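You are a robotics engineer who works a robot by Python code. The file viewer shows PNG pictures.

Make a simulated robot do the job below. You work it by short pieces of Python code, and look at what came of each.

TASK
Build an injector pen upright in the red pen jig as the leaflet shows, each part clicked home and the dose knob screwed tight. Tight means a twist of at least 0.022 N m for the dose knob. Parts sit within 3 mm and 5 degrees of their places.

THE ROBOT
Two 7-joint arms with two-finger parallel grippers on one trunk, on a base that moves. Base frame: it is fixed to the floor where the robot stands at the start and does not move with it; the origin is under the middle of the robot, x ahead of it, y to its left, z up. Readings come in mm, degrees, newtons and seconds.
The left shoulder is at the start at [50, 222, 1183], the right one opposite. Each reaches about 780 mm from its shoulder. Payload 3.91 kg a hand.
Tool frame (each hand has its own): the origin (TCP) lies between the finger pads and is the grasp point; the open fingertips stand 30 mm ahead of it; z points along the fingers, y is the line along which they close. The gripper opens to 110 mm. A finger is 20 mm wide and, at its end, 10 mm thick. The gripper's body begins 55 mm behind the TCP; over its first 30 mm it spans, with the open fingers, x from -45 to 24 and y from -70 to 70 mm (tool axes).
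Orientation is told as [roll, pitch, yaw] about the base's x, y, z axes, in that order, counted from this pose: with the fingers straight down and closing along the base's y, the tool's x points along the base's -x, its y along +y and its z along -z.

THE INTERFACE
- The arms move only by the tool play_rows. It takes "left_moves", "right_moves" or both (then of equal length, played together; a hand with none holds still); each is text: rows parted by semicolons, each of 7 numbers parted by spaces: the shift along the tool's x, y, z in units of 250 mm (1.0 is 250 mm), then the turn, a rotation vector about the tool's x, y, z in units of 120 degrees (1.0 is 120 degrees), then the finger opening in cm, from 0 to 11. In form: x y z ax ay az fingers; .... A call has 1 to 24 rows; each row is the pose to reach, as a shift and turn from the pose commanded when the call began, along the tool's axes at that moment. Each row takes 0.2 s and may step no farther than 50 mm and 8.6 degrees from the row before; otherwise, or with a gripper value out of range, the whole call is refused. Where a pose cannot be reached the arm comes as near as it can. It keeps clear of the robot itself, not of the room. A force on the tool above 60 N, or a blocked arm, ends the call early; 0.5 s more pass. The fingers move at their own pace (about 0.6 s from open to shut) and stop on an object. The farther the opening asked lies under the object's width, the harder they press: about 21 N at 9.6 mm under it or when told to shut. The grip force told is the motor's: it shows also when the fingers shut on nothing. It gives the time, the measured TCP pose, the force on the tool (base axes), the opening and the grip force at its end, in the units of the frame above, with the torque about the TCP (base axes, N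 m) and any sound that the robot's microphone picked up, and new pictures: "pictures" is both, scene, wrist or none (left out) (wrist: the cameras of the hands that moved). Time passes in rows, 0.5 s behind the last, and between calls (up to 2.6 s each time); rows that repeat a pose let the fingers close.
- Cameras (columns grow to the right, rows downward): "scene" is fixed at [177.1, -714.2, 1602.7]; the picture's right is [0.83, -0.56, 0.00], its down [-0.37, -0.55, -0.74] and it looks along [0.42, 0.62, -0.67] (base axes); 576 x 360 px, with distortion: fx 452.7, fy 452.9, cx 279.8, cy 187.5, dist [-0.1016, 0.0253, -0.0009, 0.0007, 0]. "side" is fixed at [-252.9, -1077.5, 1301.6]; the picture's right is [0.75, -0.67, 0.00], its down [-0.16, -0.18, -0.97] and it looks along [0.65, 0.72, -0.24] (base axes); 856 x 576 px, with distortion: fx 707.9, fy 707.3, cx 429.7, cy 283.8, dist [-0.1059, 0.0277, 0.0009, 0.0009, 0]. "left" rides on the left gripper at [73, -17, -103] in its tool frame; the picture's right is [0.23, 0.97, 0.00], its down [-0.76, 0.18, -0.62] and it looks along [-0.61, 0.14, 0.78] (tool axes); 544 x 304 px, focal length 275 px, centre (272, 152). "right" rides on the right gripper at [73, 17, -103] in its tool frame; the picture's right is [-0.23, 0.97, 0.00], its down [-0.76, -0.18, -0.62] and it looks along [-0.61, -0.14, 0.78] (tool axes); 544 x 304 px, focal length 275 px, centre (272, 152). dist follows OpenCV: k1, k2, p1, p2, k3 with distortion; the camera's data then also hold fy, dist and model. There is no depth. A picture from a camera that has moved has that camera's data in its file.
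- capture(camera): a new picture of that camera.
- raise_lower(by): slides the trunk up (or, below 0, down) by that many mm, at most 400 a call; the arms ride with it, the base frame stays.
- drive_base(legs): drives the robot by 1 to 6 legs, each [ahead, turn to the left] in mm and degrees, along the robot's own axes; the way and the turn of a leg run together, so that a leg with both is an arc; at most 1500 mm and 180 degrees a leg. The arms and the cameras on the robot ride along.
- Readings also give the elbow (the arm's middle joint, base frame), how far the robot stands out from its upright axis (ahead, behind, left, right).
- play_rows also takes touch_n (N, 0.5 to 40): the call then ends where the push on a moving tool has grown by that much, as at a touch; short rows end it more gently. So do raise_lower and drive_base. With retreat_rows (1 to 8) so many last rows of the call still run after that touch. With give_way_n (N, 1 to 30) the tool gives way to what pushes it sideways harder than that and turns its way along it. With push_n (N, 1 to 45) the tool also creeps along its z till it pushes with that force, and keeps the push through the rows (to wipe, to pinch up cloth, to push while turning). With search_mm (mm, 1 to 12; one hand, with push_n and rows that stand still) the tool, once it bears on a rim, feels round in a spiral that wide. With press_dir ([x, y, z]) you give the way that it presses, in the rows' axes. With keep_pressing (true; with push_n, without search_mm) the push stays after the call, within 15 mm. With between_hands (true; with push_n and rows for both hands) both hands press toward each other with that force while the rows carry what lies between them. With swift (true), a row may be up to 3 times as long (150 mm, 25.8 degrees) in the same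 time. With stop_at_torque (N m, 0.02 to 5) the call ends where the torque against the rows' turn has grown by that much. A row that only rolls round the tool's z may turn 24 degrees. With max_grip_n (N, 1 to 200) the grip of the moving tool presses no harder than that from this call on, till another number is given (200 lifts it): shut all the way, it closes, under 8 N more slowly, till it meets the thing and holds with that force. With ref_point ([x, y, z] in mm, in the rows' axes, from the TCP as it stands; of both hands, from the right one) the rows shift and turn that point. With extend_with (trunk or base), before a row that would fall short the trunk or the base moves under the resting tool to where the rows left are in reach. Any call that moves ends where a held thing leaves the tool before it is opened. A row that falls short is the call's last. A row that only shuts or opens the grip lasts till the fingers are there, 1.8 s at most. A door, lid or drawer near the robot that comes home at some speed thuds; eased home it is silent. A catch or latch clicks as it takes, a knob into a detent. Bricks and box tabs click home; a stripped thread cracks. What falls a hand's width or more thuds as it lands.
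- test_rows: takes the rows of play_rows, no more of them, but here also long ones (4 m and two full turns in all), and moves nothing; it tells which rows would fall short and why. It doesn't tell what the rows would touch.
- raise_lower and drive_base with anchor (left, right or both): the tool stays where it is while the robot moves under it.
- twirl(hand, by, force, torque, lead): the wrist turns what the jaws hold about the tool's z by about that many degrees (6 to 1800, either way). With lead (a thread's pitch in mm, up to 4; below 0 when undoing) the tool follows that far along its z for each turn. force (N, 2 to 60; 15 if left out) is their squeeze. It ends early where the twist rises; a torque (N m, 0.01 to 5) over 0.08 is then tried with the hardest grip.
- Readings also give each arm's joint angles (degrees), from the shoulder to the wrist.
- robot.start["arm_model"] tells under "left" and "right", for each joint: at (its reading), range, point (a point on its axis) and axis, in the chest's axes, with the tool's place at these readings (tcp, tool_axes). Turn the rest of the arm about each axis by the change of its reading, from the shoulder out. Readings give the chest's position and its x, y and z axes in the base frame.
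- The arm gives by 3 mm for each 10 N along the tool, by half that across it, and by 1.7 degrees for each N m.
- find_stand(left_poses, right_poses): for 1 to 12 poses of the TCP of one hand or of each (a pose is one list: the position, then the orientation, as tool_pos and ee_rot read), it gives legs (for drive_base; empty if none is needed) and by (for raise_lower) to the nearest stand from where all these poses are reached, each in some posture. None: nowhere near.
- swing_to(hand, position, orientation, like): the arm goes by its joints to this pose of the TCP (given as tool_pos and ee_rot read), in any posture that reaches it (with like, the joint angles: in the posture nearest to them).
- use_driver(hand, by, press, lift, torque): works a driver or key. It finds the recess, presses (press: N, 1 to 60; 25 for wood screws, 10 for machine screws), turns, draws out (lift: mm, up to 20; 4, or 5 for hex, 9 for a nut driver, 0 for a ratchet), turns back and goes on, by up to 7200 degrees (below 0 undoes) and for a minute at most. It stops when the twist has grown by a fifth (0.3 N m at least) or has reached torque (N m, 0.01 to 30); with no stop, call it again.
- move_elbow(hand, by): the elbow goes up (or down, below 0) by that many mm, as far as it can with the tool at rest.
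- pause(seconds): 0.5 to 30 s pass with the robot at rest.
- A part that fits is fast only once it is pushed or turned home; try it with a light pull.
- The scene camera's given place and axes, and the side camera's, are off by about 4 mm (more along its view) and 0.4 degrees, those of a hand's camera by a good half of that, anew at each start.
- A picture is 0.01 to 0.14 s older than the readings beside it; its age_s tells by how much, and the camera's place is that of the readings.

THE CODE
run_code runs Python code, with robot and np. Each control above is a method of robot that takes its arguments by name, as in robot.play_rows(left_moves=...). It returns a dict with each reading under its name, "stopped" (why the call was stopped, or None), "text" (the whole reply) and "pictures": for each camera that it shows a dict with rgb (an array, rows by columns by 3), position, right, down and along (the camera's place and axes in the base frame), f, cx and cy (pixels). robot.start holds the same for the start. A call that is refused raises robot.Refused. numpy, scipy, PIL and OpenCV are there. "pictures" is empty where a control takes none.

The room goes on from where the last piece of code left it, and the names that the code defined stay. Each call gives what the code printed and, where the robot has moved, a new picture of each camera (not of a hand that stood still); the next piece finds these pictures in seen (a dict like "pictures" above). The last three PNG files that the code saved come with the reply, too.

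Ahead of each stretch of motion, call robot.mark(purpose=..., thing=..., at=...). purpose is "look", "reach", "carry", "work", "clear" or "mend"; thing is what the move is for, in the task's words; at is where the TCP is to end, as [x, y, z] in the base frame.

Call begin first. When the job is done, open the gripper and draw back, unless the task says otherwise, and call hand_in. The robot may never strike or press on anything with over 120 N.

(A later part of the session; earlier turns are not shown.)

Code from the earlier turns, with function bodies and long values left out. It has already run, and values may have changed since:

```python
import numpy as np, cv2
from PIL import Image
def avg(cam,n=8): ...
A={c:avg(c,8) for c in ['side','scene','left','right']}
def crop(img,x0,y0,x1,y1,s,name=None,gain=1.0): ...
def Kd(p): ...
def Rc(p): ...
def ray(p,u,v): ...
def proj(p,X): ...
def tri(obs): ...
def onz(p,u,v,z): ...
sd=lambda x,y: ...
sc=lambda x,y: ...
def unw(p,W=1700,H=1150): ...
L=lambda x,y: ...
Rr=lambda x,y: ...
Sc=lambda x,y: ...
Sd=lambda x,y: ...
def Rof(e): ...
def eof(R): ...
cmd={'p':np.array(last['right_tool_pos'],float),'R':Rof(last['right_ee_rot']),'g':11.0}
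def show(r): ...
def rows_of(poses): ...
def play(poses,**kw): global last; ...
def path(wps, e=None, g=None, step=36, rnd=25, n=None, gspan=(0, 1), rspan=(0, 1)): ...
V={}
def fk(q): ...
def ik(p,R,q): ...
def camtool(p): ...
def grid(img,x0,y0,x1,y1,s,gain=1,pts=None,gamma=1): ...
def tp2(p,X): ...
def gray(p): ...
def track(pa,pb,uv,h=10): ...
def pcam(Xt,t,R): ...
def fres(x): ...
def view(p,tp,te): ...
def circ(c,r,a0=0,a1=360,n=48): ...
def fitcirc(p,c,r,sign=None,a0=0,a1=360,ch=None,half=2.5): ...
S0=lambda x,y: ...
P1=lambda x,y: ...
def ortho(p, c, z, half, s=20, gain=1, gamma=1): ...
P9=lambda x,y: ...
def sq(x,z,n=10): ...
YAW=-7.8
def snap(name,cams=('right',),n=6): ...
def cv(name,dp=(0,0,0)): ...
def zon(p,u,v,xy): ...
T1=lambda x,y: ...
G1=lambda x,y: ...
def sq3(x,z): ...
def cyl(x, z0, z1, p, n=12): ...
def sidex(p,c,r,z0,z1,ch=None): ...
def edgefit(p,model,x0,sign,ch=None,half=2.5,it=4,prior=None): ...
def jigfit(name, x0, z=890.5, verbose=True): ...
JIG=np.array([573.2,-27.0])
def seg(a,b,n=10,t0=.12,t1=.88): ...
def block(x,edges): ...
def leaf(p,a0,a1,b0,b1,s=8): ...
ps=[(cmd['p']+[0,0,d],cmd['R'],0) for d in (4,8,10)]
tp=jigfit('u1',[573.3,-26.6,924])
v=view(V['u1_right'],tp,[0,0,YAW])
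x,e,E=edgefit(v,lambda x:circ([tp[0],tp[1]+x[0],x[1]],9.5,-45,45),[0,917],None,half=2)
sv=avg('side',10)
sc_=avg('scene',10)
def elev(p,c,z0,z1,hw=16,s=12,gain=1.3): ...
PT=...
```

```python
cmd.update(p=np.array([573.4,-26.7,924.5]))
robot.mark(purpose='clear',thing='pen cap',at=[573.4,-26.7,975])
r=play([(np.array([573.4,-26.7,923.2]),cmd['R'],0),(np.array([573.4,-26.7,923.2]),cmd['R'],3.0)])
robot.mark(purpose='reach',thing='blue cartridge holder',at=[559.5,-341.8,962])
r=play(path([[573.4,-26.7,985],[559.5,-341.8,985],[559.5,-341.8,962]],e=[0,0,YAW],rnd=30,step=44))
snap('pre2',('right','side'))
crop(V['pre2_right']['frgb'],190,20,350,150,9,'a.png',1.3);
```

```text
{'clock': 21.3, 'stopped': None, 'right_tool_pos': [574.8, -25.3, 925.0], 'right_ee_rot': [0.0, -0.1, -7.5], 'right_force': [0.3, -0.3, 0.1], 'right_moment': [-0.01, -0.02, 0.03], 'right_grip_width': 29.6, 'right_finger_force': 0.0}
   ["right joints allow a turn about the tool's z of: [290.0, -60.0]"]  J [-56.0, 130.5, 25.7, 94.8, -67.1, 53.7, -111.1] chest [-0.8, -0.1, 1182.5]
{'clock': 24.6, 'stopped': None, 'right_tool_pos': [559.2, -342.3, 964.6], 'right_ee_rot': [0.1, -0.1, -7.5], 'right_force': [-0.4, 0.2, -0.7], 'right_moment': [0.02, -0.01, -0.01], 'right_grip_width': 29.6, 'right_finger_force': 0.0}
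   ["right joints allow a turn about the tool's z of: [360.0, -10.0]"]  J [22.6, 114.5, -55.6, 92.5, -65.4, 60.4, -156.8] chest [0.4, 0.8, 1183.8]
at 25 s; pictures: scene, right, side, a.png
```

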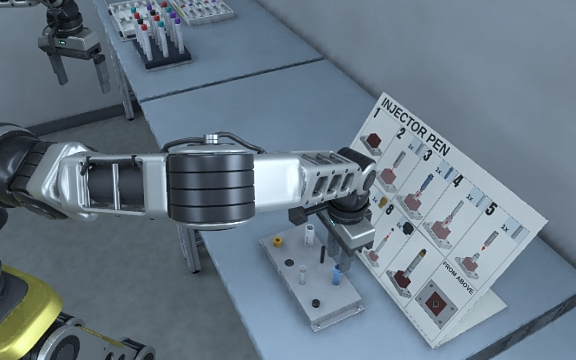

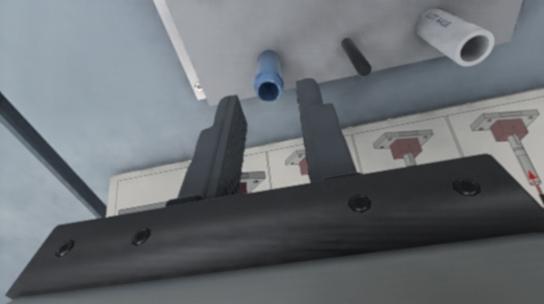

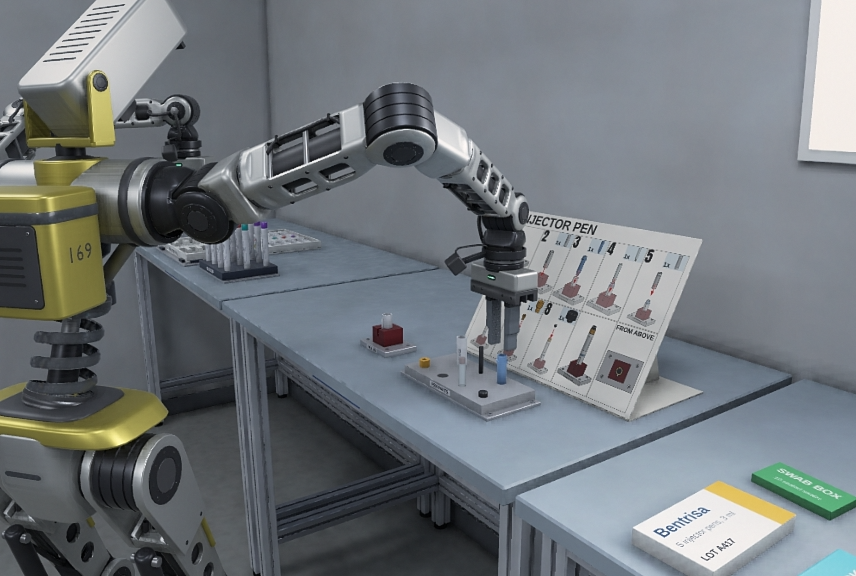

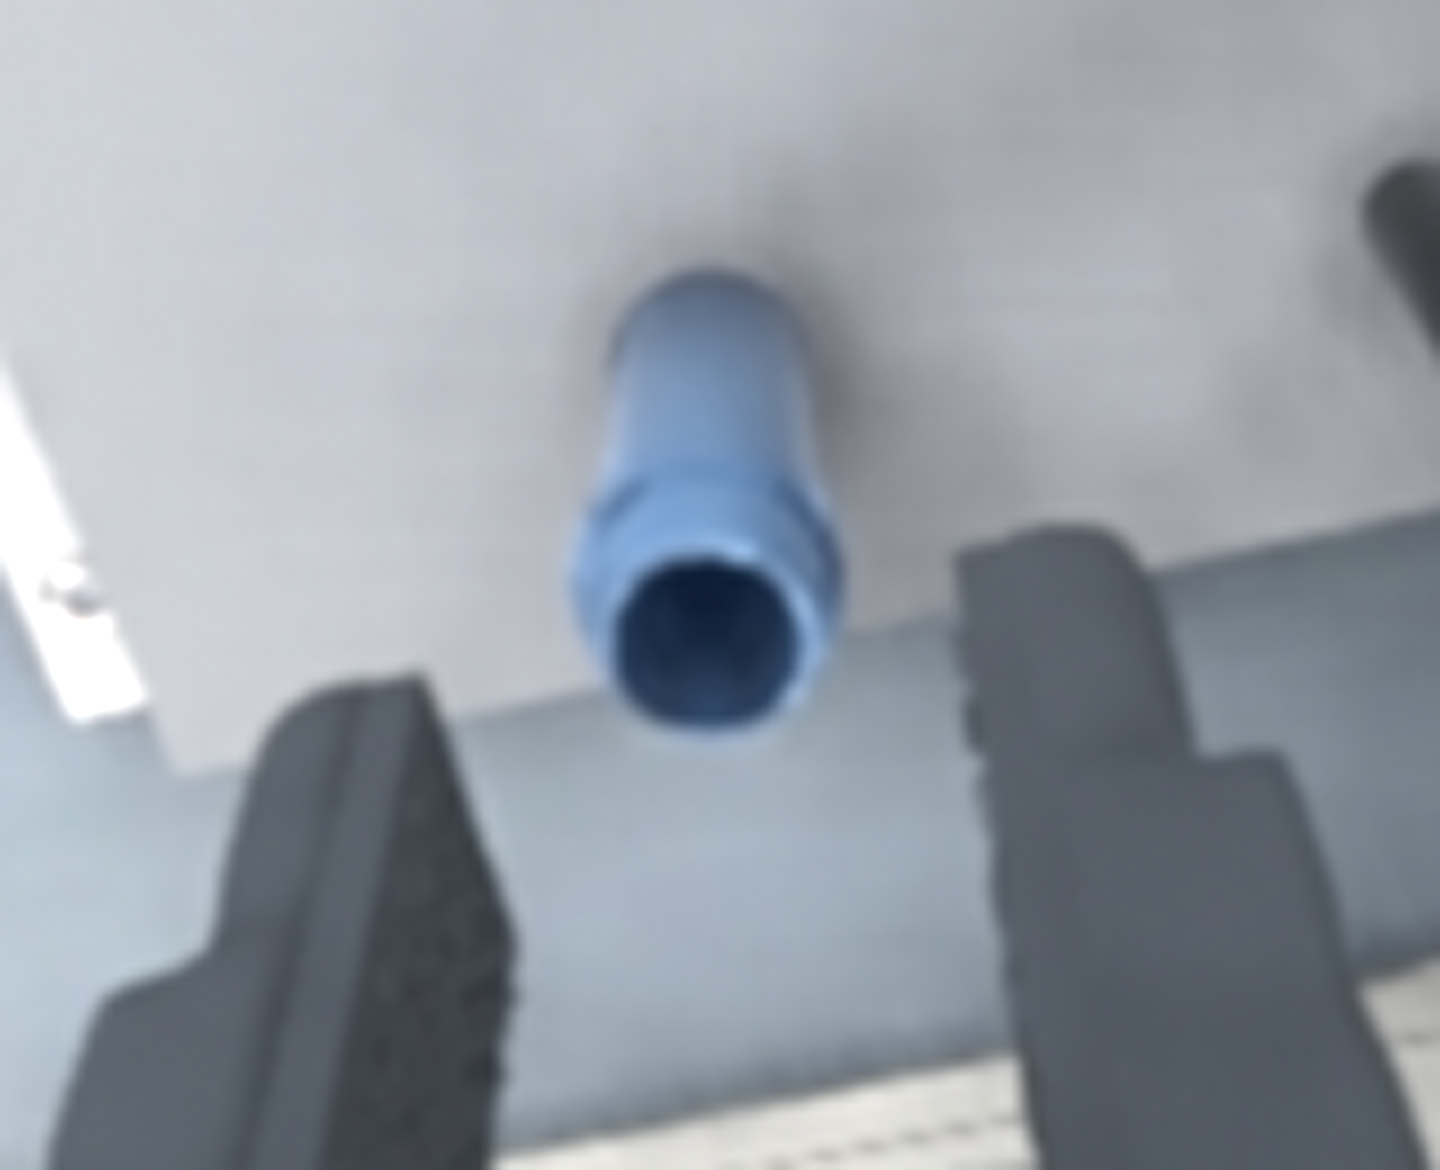

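```python
v=cv('pre2'); print(V['pre2_right']['right'],V['pre2_right']['along'],v['right'].round(4),v['along'].round(4))
ch=v['frgb'][...,2]-v['frgb'][...,0]
for z in (916,918,920): print('in',z,fitcirc(v,[559.5,-341.8,z],6.1,None,half=2)[:2])
for z in (870,872): print('foot',z,fitcirc(v,[559.5,-341.8,z],7.8,None,110,250,half=2)[:2])
x,e,E=edgefit(v,lambda x:cyl(x,878,897,v),[559.5,-341.8,7.5],None,ch,half=2,prior=lambda x:[(x[0]-559.5)*3]);print('body',x.round(2),e)
def tri_fit(views,c,r,**kw):
    pass
x,e,E=fitcirc(view(V['s_right'],[348.4,-309.1,1107.8],[0,0,.05]),[559.5,-341.8,918],6,None,half=1.5);print('start',x,e)
p=V['pre2_side']
Image.fromarray(np.hstack([elev(p,PT['blue'],890,960,30,12)])).save('a.png')
im=grid(v['frgb'],240,40,300,115,14,1.3,np.vstack([proj(v,circ([559.5,-341.8,z],r)[0]) for z,r in [(918.5,7.3),(910.5,9),(871.5,7.8)]]));Image.fromarray(im).save('b.png')
```

```text
[0.3534 0.9355 0.002 ] [ 0.5848 -0.2192 -0.781 ] [ 0.3597  0.9331 -0.    ] [ 0.5826 -0.2246 -0.7811]
in 916 (array([ 559.63299676, -343.15068961,    6.14550937]), np.float64(0.17313962788425089))
in 918 (array([ 558.71874823, -342.76966846,    6.0626509 ]), np.float64(0.1723340352208717))
in 920 (array([ 557.80719782, -342.38673756,    5.9804821 ]), np.float64(0.1715231601457526))
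foot 870 (array([ 559.15673617, -342.93902449,    8.69395702]), np.float64(0.0896879818982619))
foot 872 (array([ 558.46298261, -342.64856459,    8.60557443]), np.float64(0.08988416885204167))
body [ 559.5  -343.13    7.72] 0.7085600805450861
start [ 560.85020557 -341.43051854    5.28444599] 0.1367850098718159
at 25 s; pictures: a.png, b.png
```

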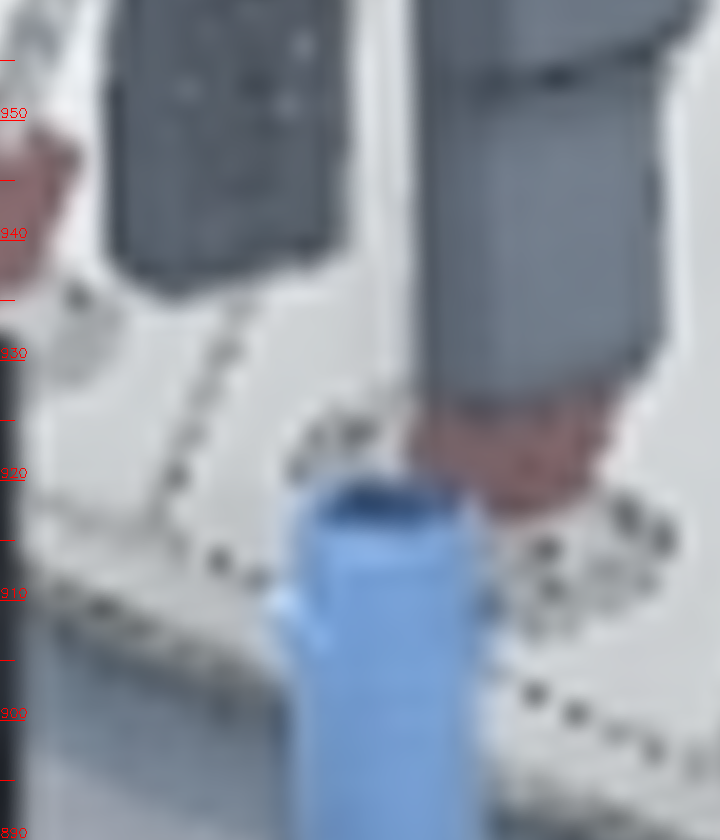

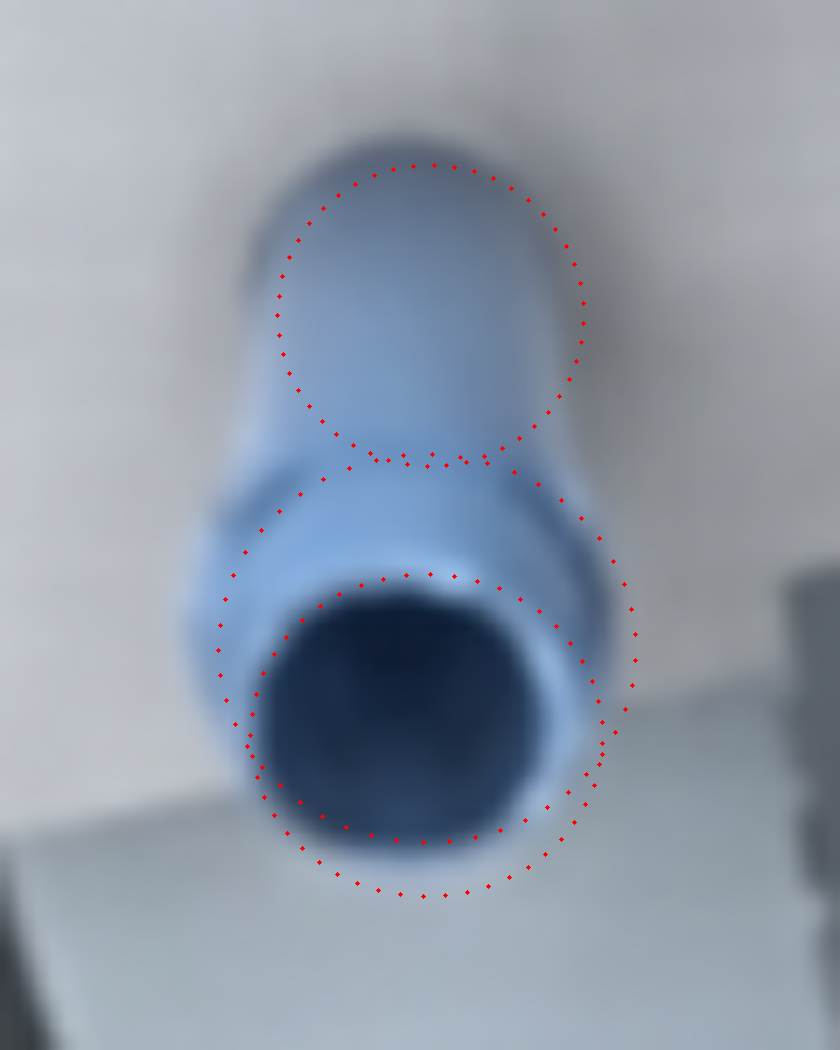

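```python
tgt=[559.1,-342.9,940.5]
robot.mark(purpose='reach',thing='blue cartridge holder',at=tgt)
ps=path([tgt],g=2.6,n=4); R=ps[-1][1]
r=play(ps+[(np.array(tgt),R,0.0)])
snap('g2',('right','side'))
crop(V['g2_right']['frgb'],220,30,320,140,9,'a.png',1.3);
Image.fromarray(np.hstack([elev(V['g2_side'],PT['blue'],890,940,30,12)])).save('b.png')
```

```text
{'clock': 26.2, 'stopped': None, 'right_tool_pos': [560.2, -343.2, 942.8], 'right_ee_rot': [0.1, 0.0, -7.4], 'right_force': [-0.2, -1.4, 0.1], 'right_moment': [-0.02, 0.05, 0.02], 'right_grip_width': 14.1, 'right_finger_force': 20.9}
   ["right joints allow a turn about the tool's z of: [360.0, -10.0]"]  J [21.8, 112.2, -57.1, 91.6, -66.6, 57.9, -156.6] chest [0.3, 0.8, 1183.8]
at 26 s; pictures: scene, right, side, a.png, b.png
```

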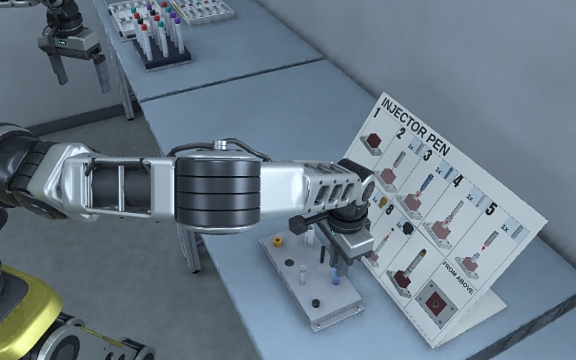

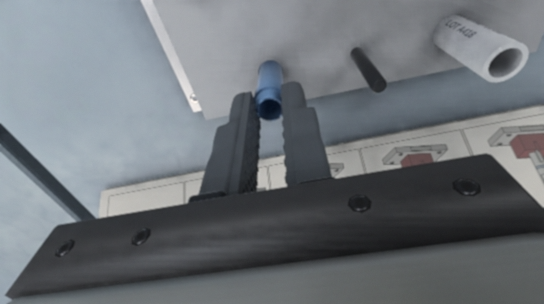

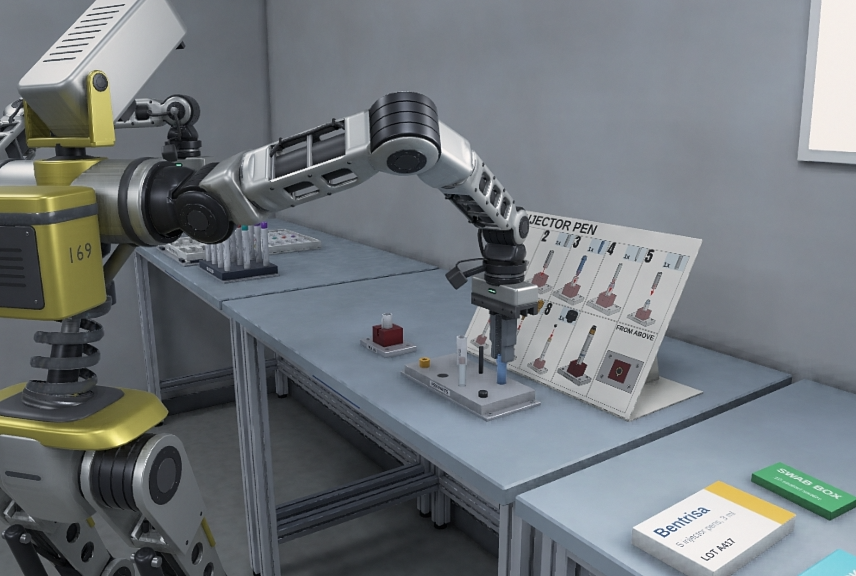

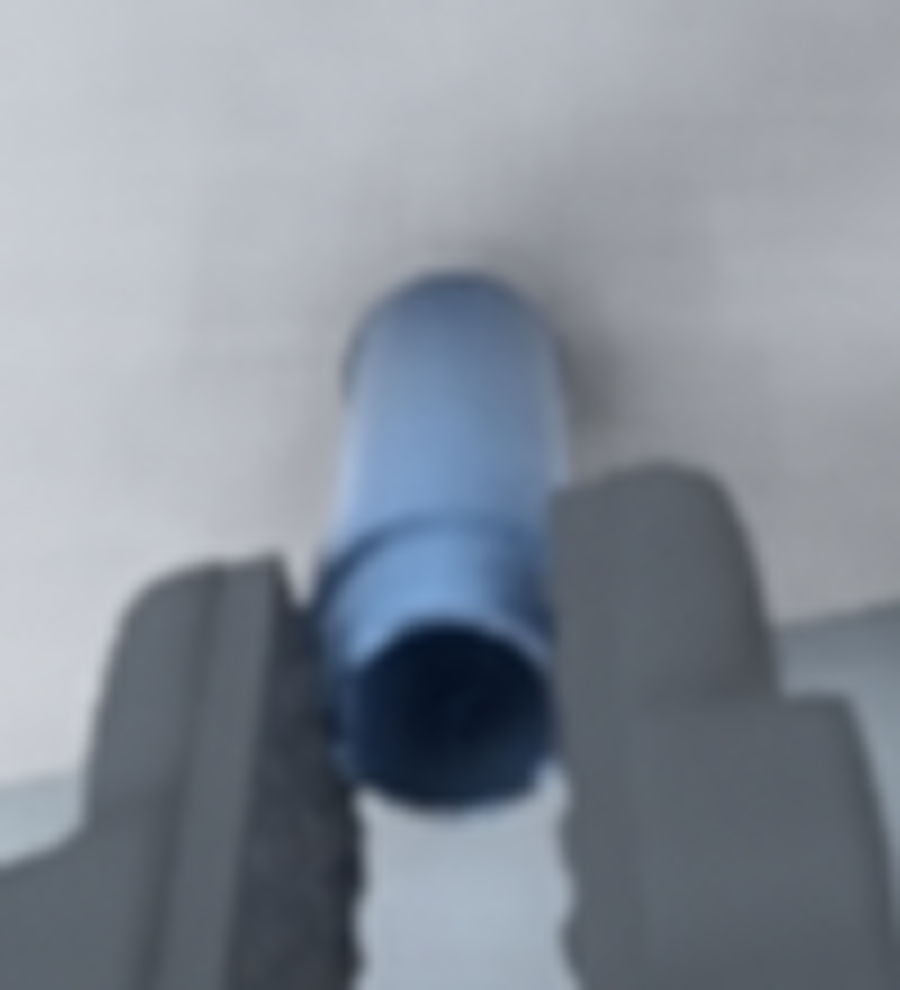

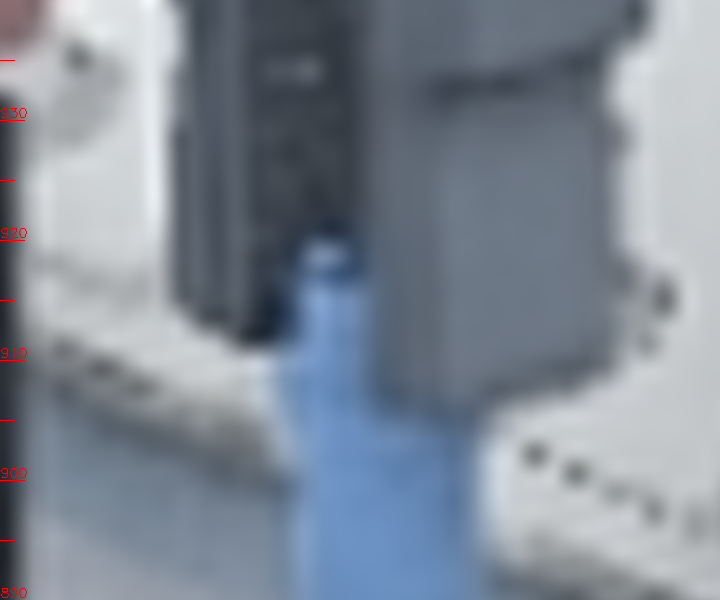

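```python
robot.mark(purpose='carry',thing='blue cartridge holder',at=[573.2,-27,1020])
r=play(path([[559.1,-342.9,1040],[573.2,-27,1035],[573.2,-27,1020]],rnd=35,step=42))
snap('h2',('right','side'))
crop(V['h2_right']['frgb'],210,0,330,130,9,'a.png',1.5);
Image.fromarray(elev(V['h2_side'],JIG,880,1010,30,8)).save('b.png')
```

```text
{'clock': 29.6, 'stopped': None, 'right_tool_pos': [572.8, -26.4, 1022.1], 'right_ee_rot': [0.1, 0.0, -7.5], 'right_force': [-0.4, -1.4, 0.5], 'right_moment': [0.04, 0.01, -0.05], 'right_grip_width': 14.1, 'right_finger_force': 21.2}
   ["right joints allow a turn about the tool's z of: [300.0, -60.0]"]  J [-39.8, 132.4, 21.6, 96.0, -58.1, 63.9, -115.3] chest [0.1, 0.4, 1181.6]
at 30 s; pictures: scene, right, side, a.png, b.png
```

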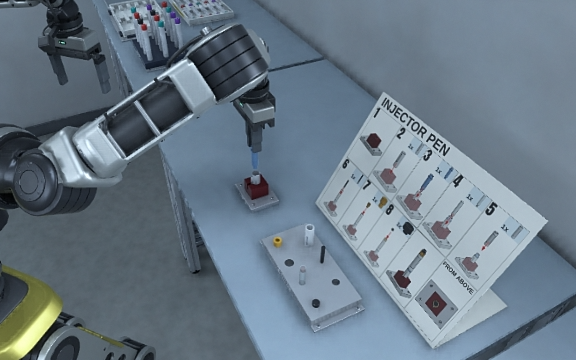

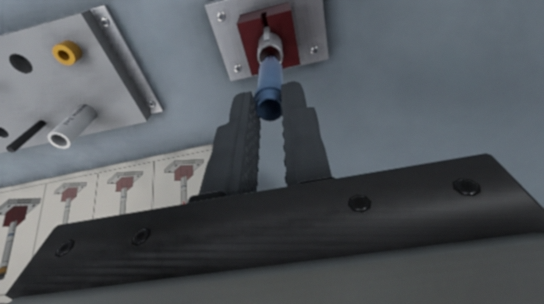

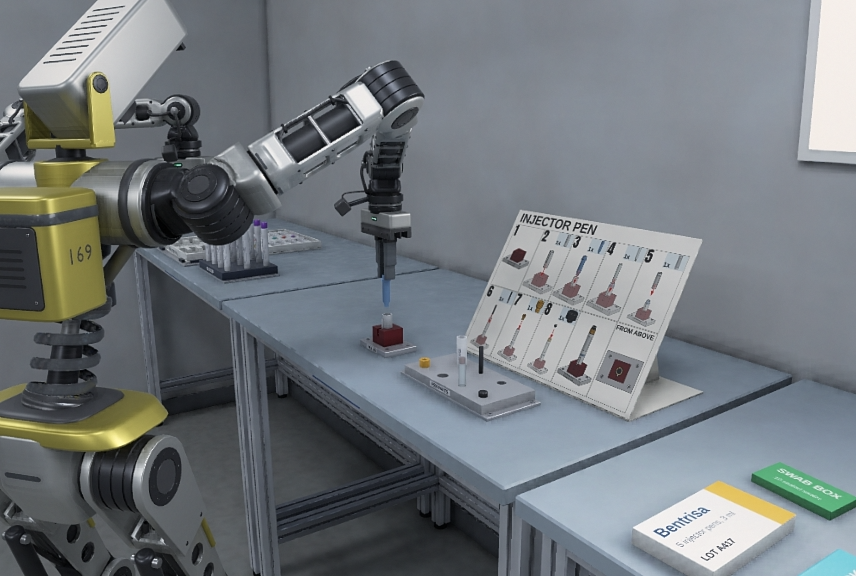

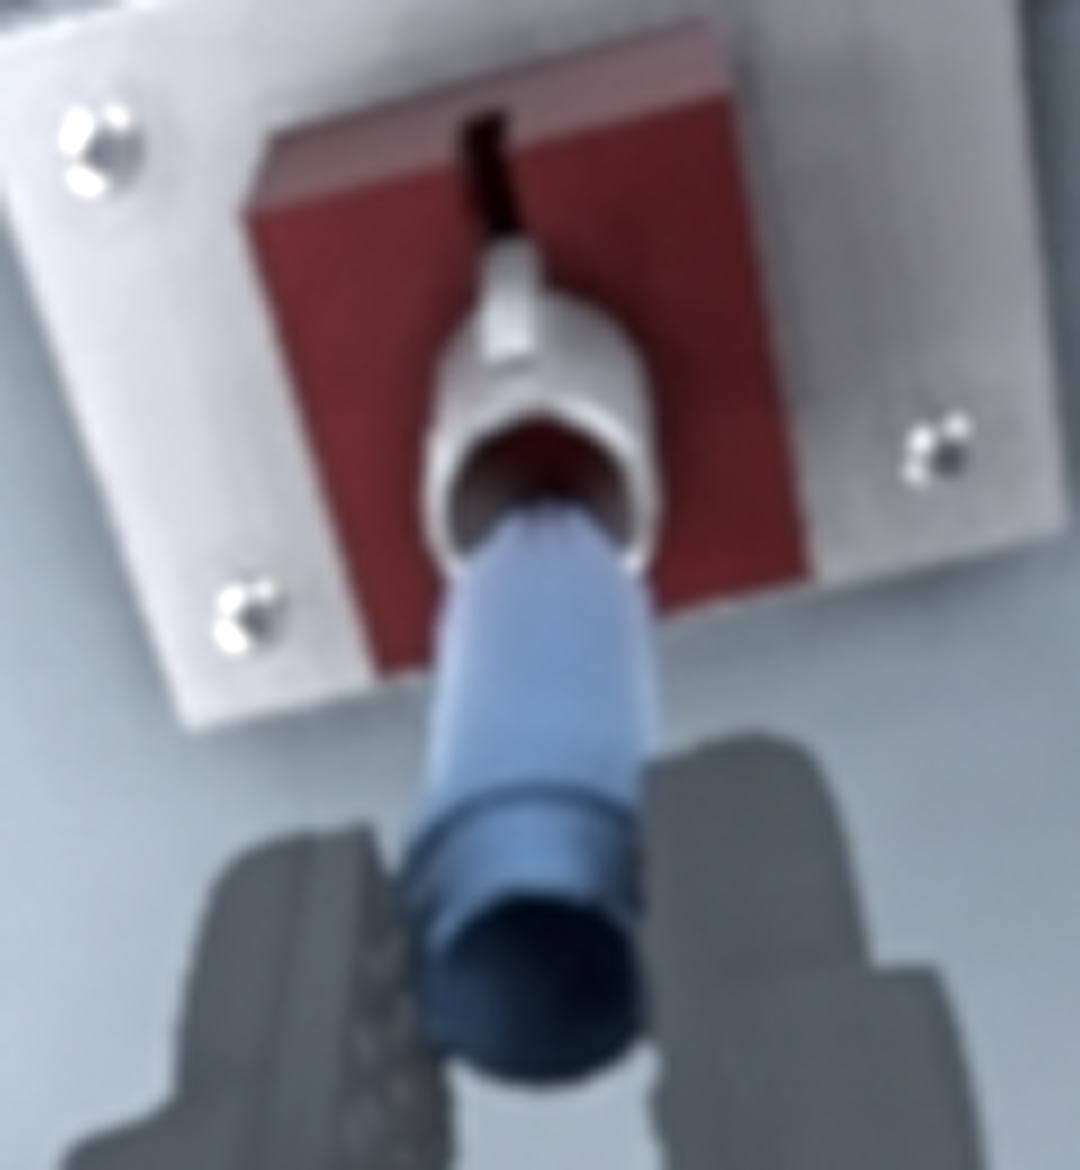

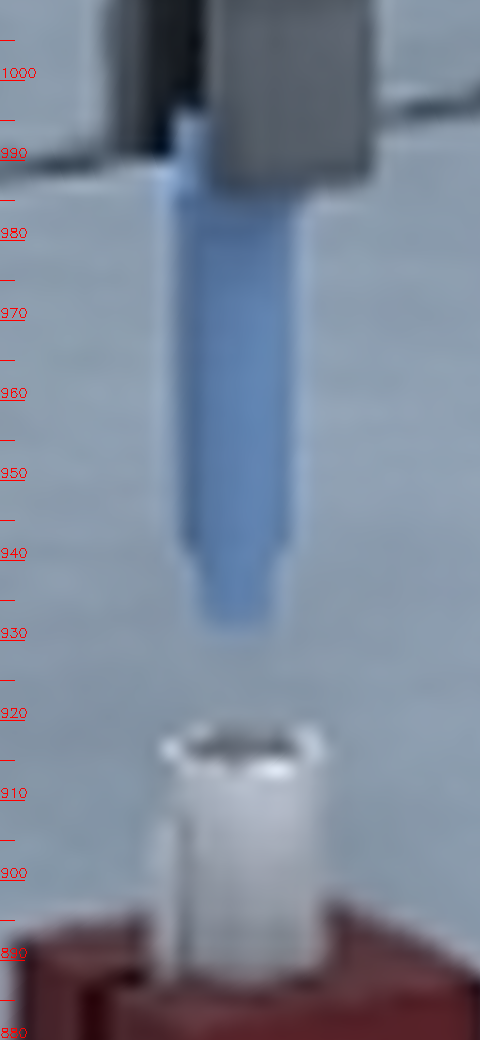

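```python
from scipy.ndimage import map_coordinates,gaussian_filter1d
def lat(p,c,z0,z1,r,ch=None,w=2.5,sg=None):
    # lateral offset (right of the line of sight) of a vertical cylinder, from both silhouette edges
    c=np.array(c[:2],float);d=c-p['position'][:2];D=np.linalg.norm(d);nn=np.array([d[1],-d[0]])/D
    a,z=np.meshgrid(np.arange(-r-w-2,r+w+2,.05),np.linspace(z0,z1,25))
    uv=proj(p,np.c_[c[0]+a.ravel()*nn[0],c[1]+a.ravel()*nn[1],z.ravel()]); g=gray(p) if ch is None else ch(p['frgb'])
    pr=map_coordinates(g,[uv[:,1],uv[:,0]],order=3).reshape(a.shape).mean(0); dd=gaussian_filter1d(np.gradient(pr),5);a=a[0];e=[]
    for s in(-1,1):
        m=np.abs(a-s*r)<w; sc=np.abs(dd) if sg is None else -s*sg*dd; e.append(a[m][sc[m].argmax()])
    return round((e[0]+e[1])/2,2),round(e[1]-e[0],2),nn.round(2)
BmR=lambda f:f[...,2]-f[...,0]; Rch=lambda f:f[...,0]; Gch=lambda f:f[...,1]
snap('h2',('scene',))
for cam in ('side','scene'):
    p=V['h2_'+cam]
    print(cam,'holder low',lat(p,JIG,946,958,7.5,Rch,4.5 if cam=='scene' else 2.5),'up',lat(p,JIG,965,978,7.5,Rch,4.5 if cam=='scene' else 2.5))
p=V['h2_side'];print('cap rim',fitcirc(p,[*onz(p,*proj(p,[*JIG,916.5])[0],916.5)],7.9,None,half=1.2)[:2], 'cap',lat(p,JIG,908,912,9.5,Rch))
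v=cv('h2'); 
x,e,E=edgefit(v,lambda x:sq3([x[0],x[1],x[2],22.0],x[3]),[*JIG,-7.6,890.5],None,v['frgb'][...,1],half=2);print('jig',x.round(2),e)
print('cap in',fitcirc(v,[*JIG,916.5],7.9,None,90,270,half=2)[:2]); print('cap out',fitcirc(v,[*JIG,916.5],9.5,None,60,120,half=1.5)[:2])
print('holder top',fitcirc(v,[*JIG,996.7],7.3,None,-50,50,half=2)[:2],fitcirc(v,[*JIG,996.7],6.05,None,110,250,half=2)[:2])
print('holder low',lat(v,JIG,944,952,7.5,Gch,1.5),'up',lat(v,JIG,965,975,7.5,Gch,1.5),'cap',lat(v,JIG,905,914,9.5,Gch,1.5))
im=grid(v['frgb'],240,20,300,125,12,1.3,np.vstack([proj(v,circ([*JIG,z],r)[0]) for z,r in [(916.5,7.9),(933,5),(942,7.5),(996.7,7.4)]]));Image.fromarray(im).save('b.png')
```

```text
side holder low (np.float64(-0.55), np.float64(14.1), array([ 0.79, -0.62])) up (np.float64(-0.82), np.float64(15.05), array([ 0.79, -0.62]))
scene holder low (np.float64(0.08), np.float64(8.85), array([ 0.87, -0.5 ])) up (np.float64(0.38), np.float64(13.35), array([ 0.87, -0.5 ]))
cap rim (array([573.57446168, -26.84334801,   6.93669816]), np.float64(0.13842097419694835)) cap (np.float64(1.28), np.float64(16.65), array([ 0.79, -0.62]))
jig [573.66 -27.99  -7.94 887.75] 0.07370985538872635
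cap in (array([573.27281308, -27.70474144,   7.73478138]), np.float64(0.080692617331812))
cap out (array([572.31467396, -28.49004303,  10.93696242]), np.float64(0.132619747419467))
holder top (array([572.85297959, -27.04045359,   6.70050144]), np.float64(0.08003885069412982)) (array([573.00040973, -27.09570787,   6.29558812]), np.float64(0.3552529840297961))
holder low (np.float64(0.03), np.float64(16.05), array([-0.37, -0.93])) up (np.float64(-0.02), np.float64(13.15), array([-0.37, -0.93])) cap (np.float64(0.58), np.float64(19.75), array([-0.37, -0.93]))
at 30 s; pictures: b.png
```

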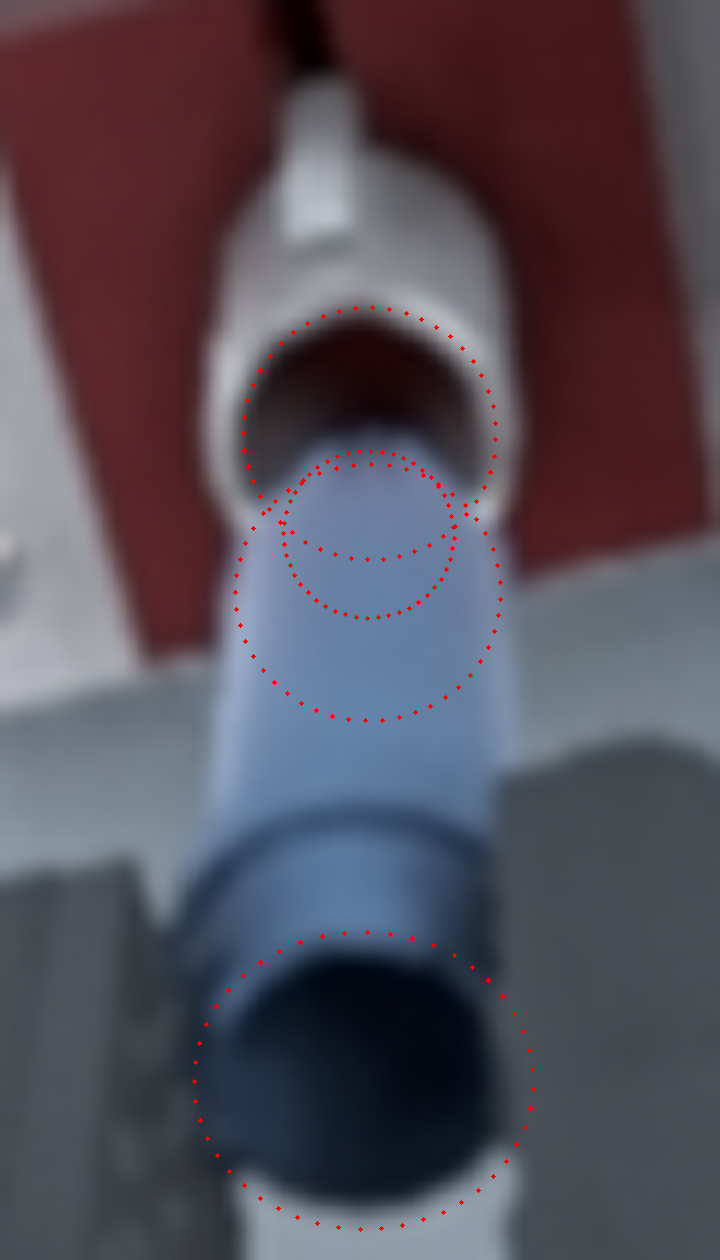

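```python
robot.mark(purpose='carry',thing='blue cartridge holder',at=[573.7,-27.8,951])
xy=[573.7,-27.8];R=cmd['R']
ps=[(np.array([*xy,z]),R,0) for z in list(np.arange(1015,957,-5))+[956,953,950,947]]
r=play(ps,touch_n=5)
snap('i2',('right','side'))
tp=jigfit('i2',[573.2,-27,r['right_tool_pos'][2]-1.7])
crop(V['i2_right']['frgb'],210,10,330,130,7,'a.png',1.5);
Image.fromarray(elev(V['i2_side'],JIG,880,950,30,10)).save('b.png')
```

```text
{'clock': 33.4, 'stopped': "stopped in row 16 (right hand): the force on the tool changed by as much as was asked; the commanded pose now lies on the row's line, as far along as the tool got", 'right_tool_pos': [573.9, -26.9, 954.0], 'right_ee_rot': [0.1, -0.1, -7.4], 'right_force': [0.3, 0.7, 1.0], 'right_moment': [0.0, 0.04, -0.01], 'right_grip_width': 14.1, 'right_finger_force': 21.5}
   ["right joints allow a turn about the tool's z of: [290.0, -60.0]", 'heard: snap', "stopped in row 16 (right hand): the force on the tool changed by as much as was asked; the commanded pose now lies on the row's line, as far along as the tool got"]  J [-49.3, 132.9, 20.8, 95.7, -61.6, 54.3, -113.7] chest [-0.1, 0.4, 1181.6]
i2 tool rel. jig [573.65 -27.01 952.84] yaw -7.9 rms 0.05 33
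at 33 s; pictures: scene, right, side, a.png, b.png
```

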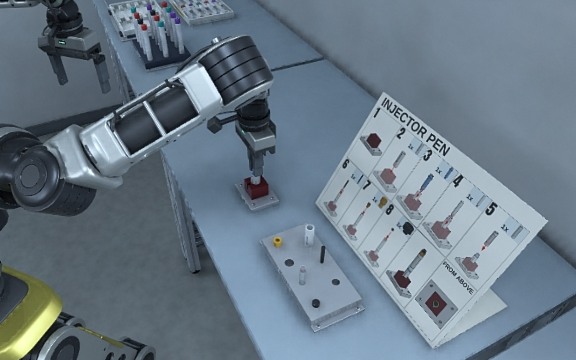

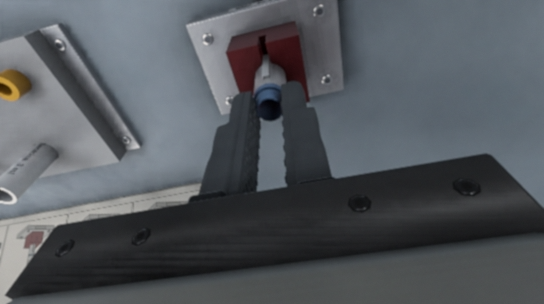

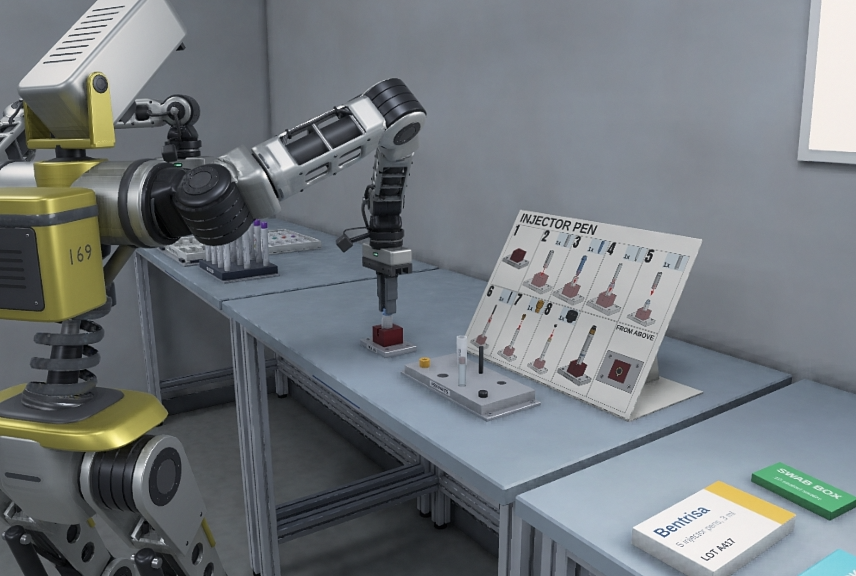

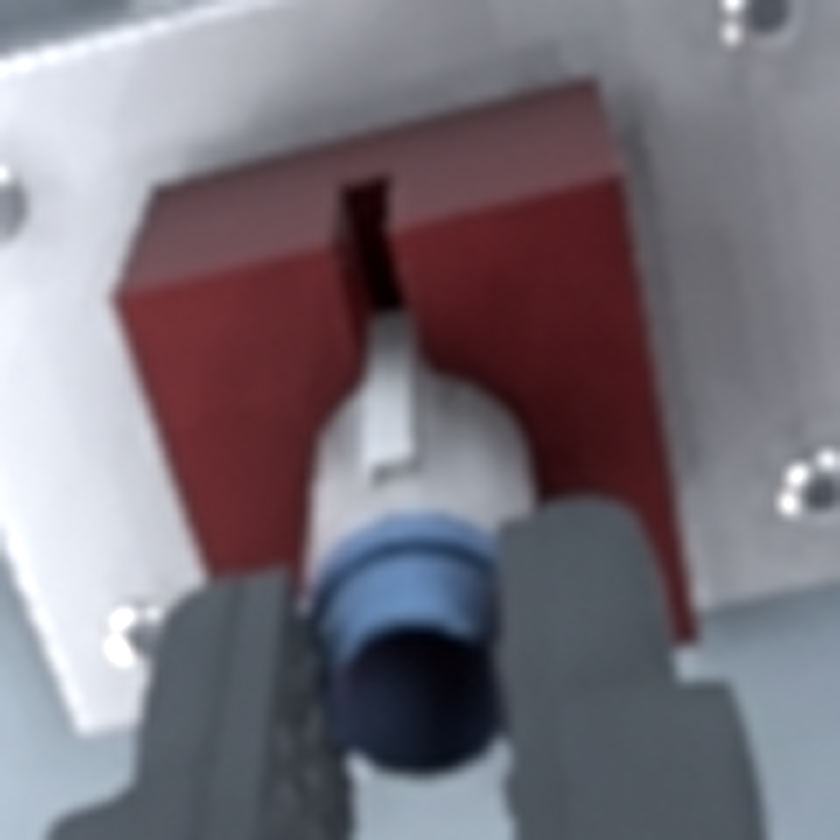

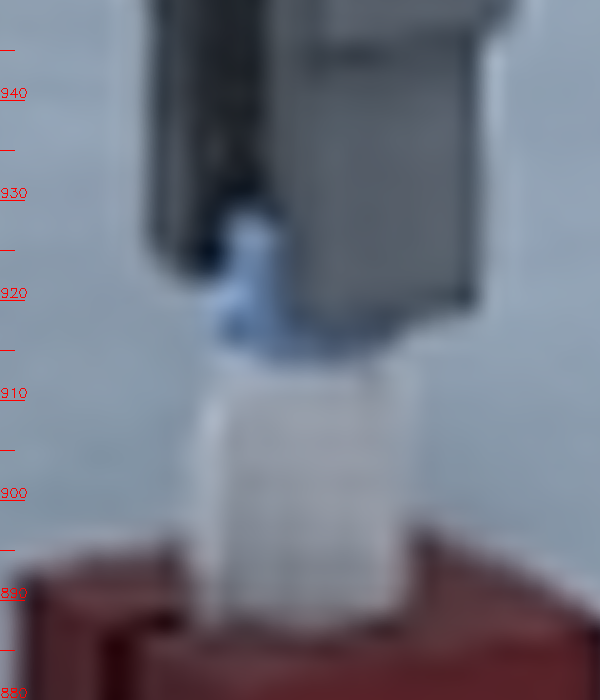

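```python
cmd.update(p=np.array([573.65,-27.3,952.3]),R=Rof([0,0,YAW]))
robot.mark(purpose='clear',thing='blue cartridge holder',at=[573.6,-27.3,985])
p0=cmd['p'].copy()
ps=[(p0+[0,0,.3],cmd['R'],2.4)]+path([[573.6,-27.3,990],[503.6,-307.3,985],[503.6,-307.3,962]],rnd=25,step=44,g=2.4,gspan=(0,.01))
robot.mark(purpose='reach',thing='glass cartridge',at=[503.6,-307.3,962])
r=play(ps)
snap('pre3',('right','side'))
crop(V['pre3_right']['frgb'],210,20,330,140,8,'a.png',1.3);
Image.fromarray(np.hstack([leaf(sv,.6,1,.2,.55,5)//1,leaf(sc_,.6,1,.2,.55,5)])).save('b.png')
Image.fromarray(np.hstack([elev(V['pre3_side'],PT['cart'],890,950,25,12),elev(V['pre3_side'],JIG,880,940,25,12)])).save('c.png')
```

```text
{'clock': 36.4, 'stopped': None, 'right_tool_pos': [503.4, -306.9, 963.5], 'right_ee_rot': [0.1, -0.1, -7.4], 'right_force': [-1.4, -0.8, -0.1], 'right_moment': [0.01, -0.01, 0.0], 'right_grip_width': 24.2, 'right_finger_force': 0.0}
   ["right joints allow a turn about the tool's z of: [360.0, -20.0]"]  J [22.8, 123.0, -59.6, 109.9, -66.6, 52.0, -148.0] chest [-0.2, 0.3, 1183.8]
at 36 s; pictures: scene, right, side, a.png, b.png, c.png
```

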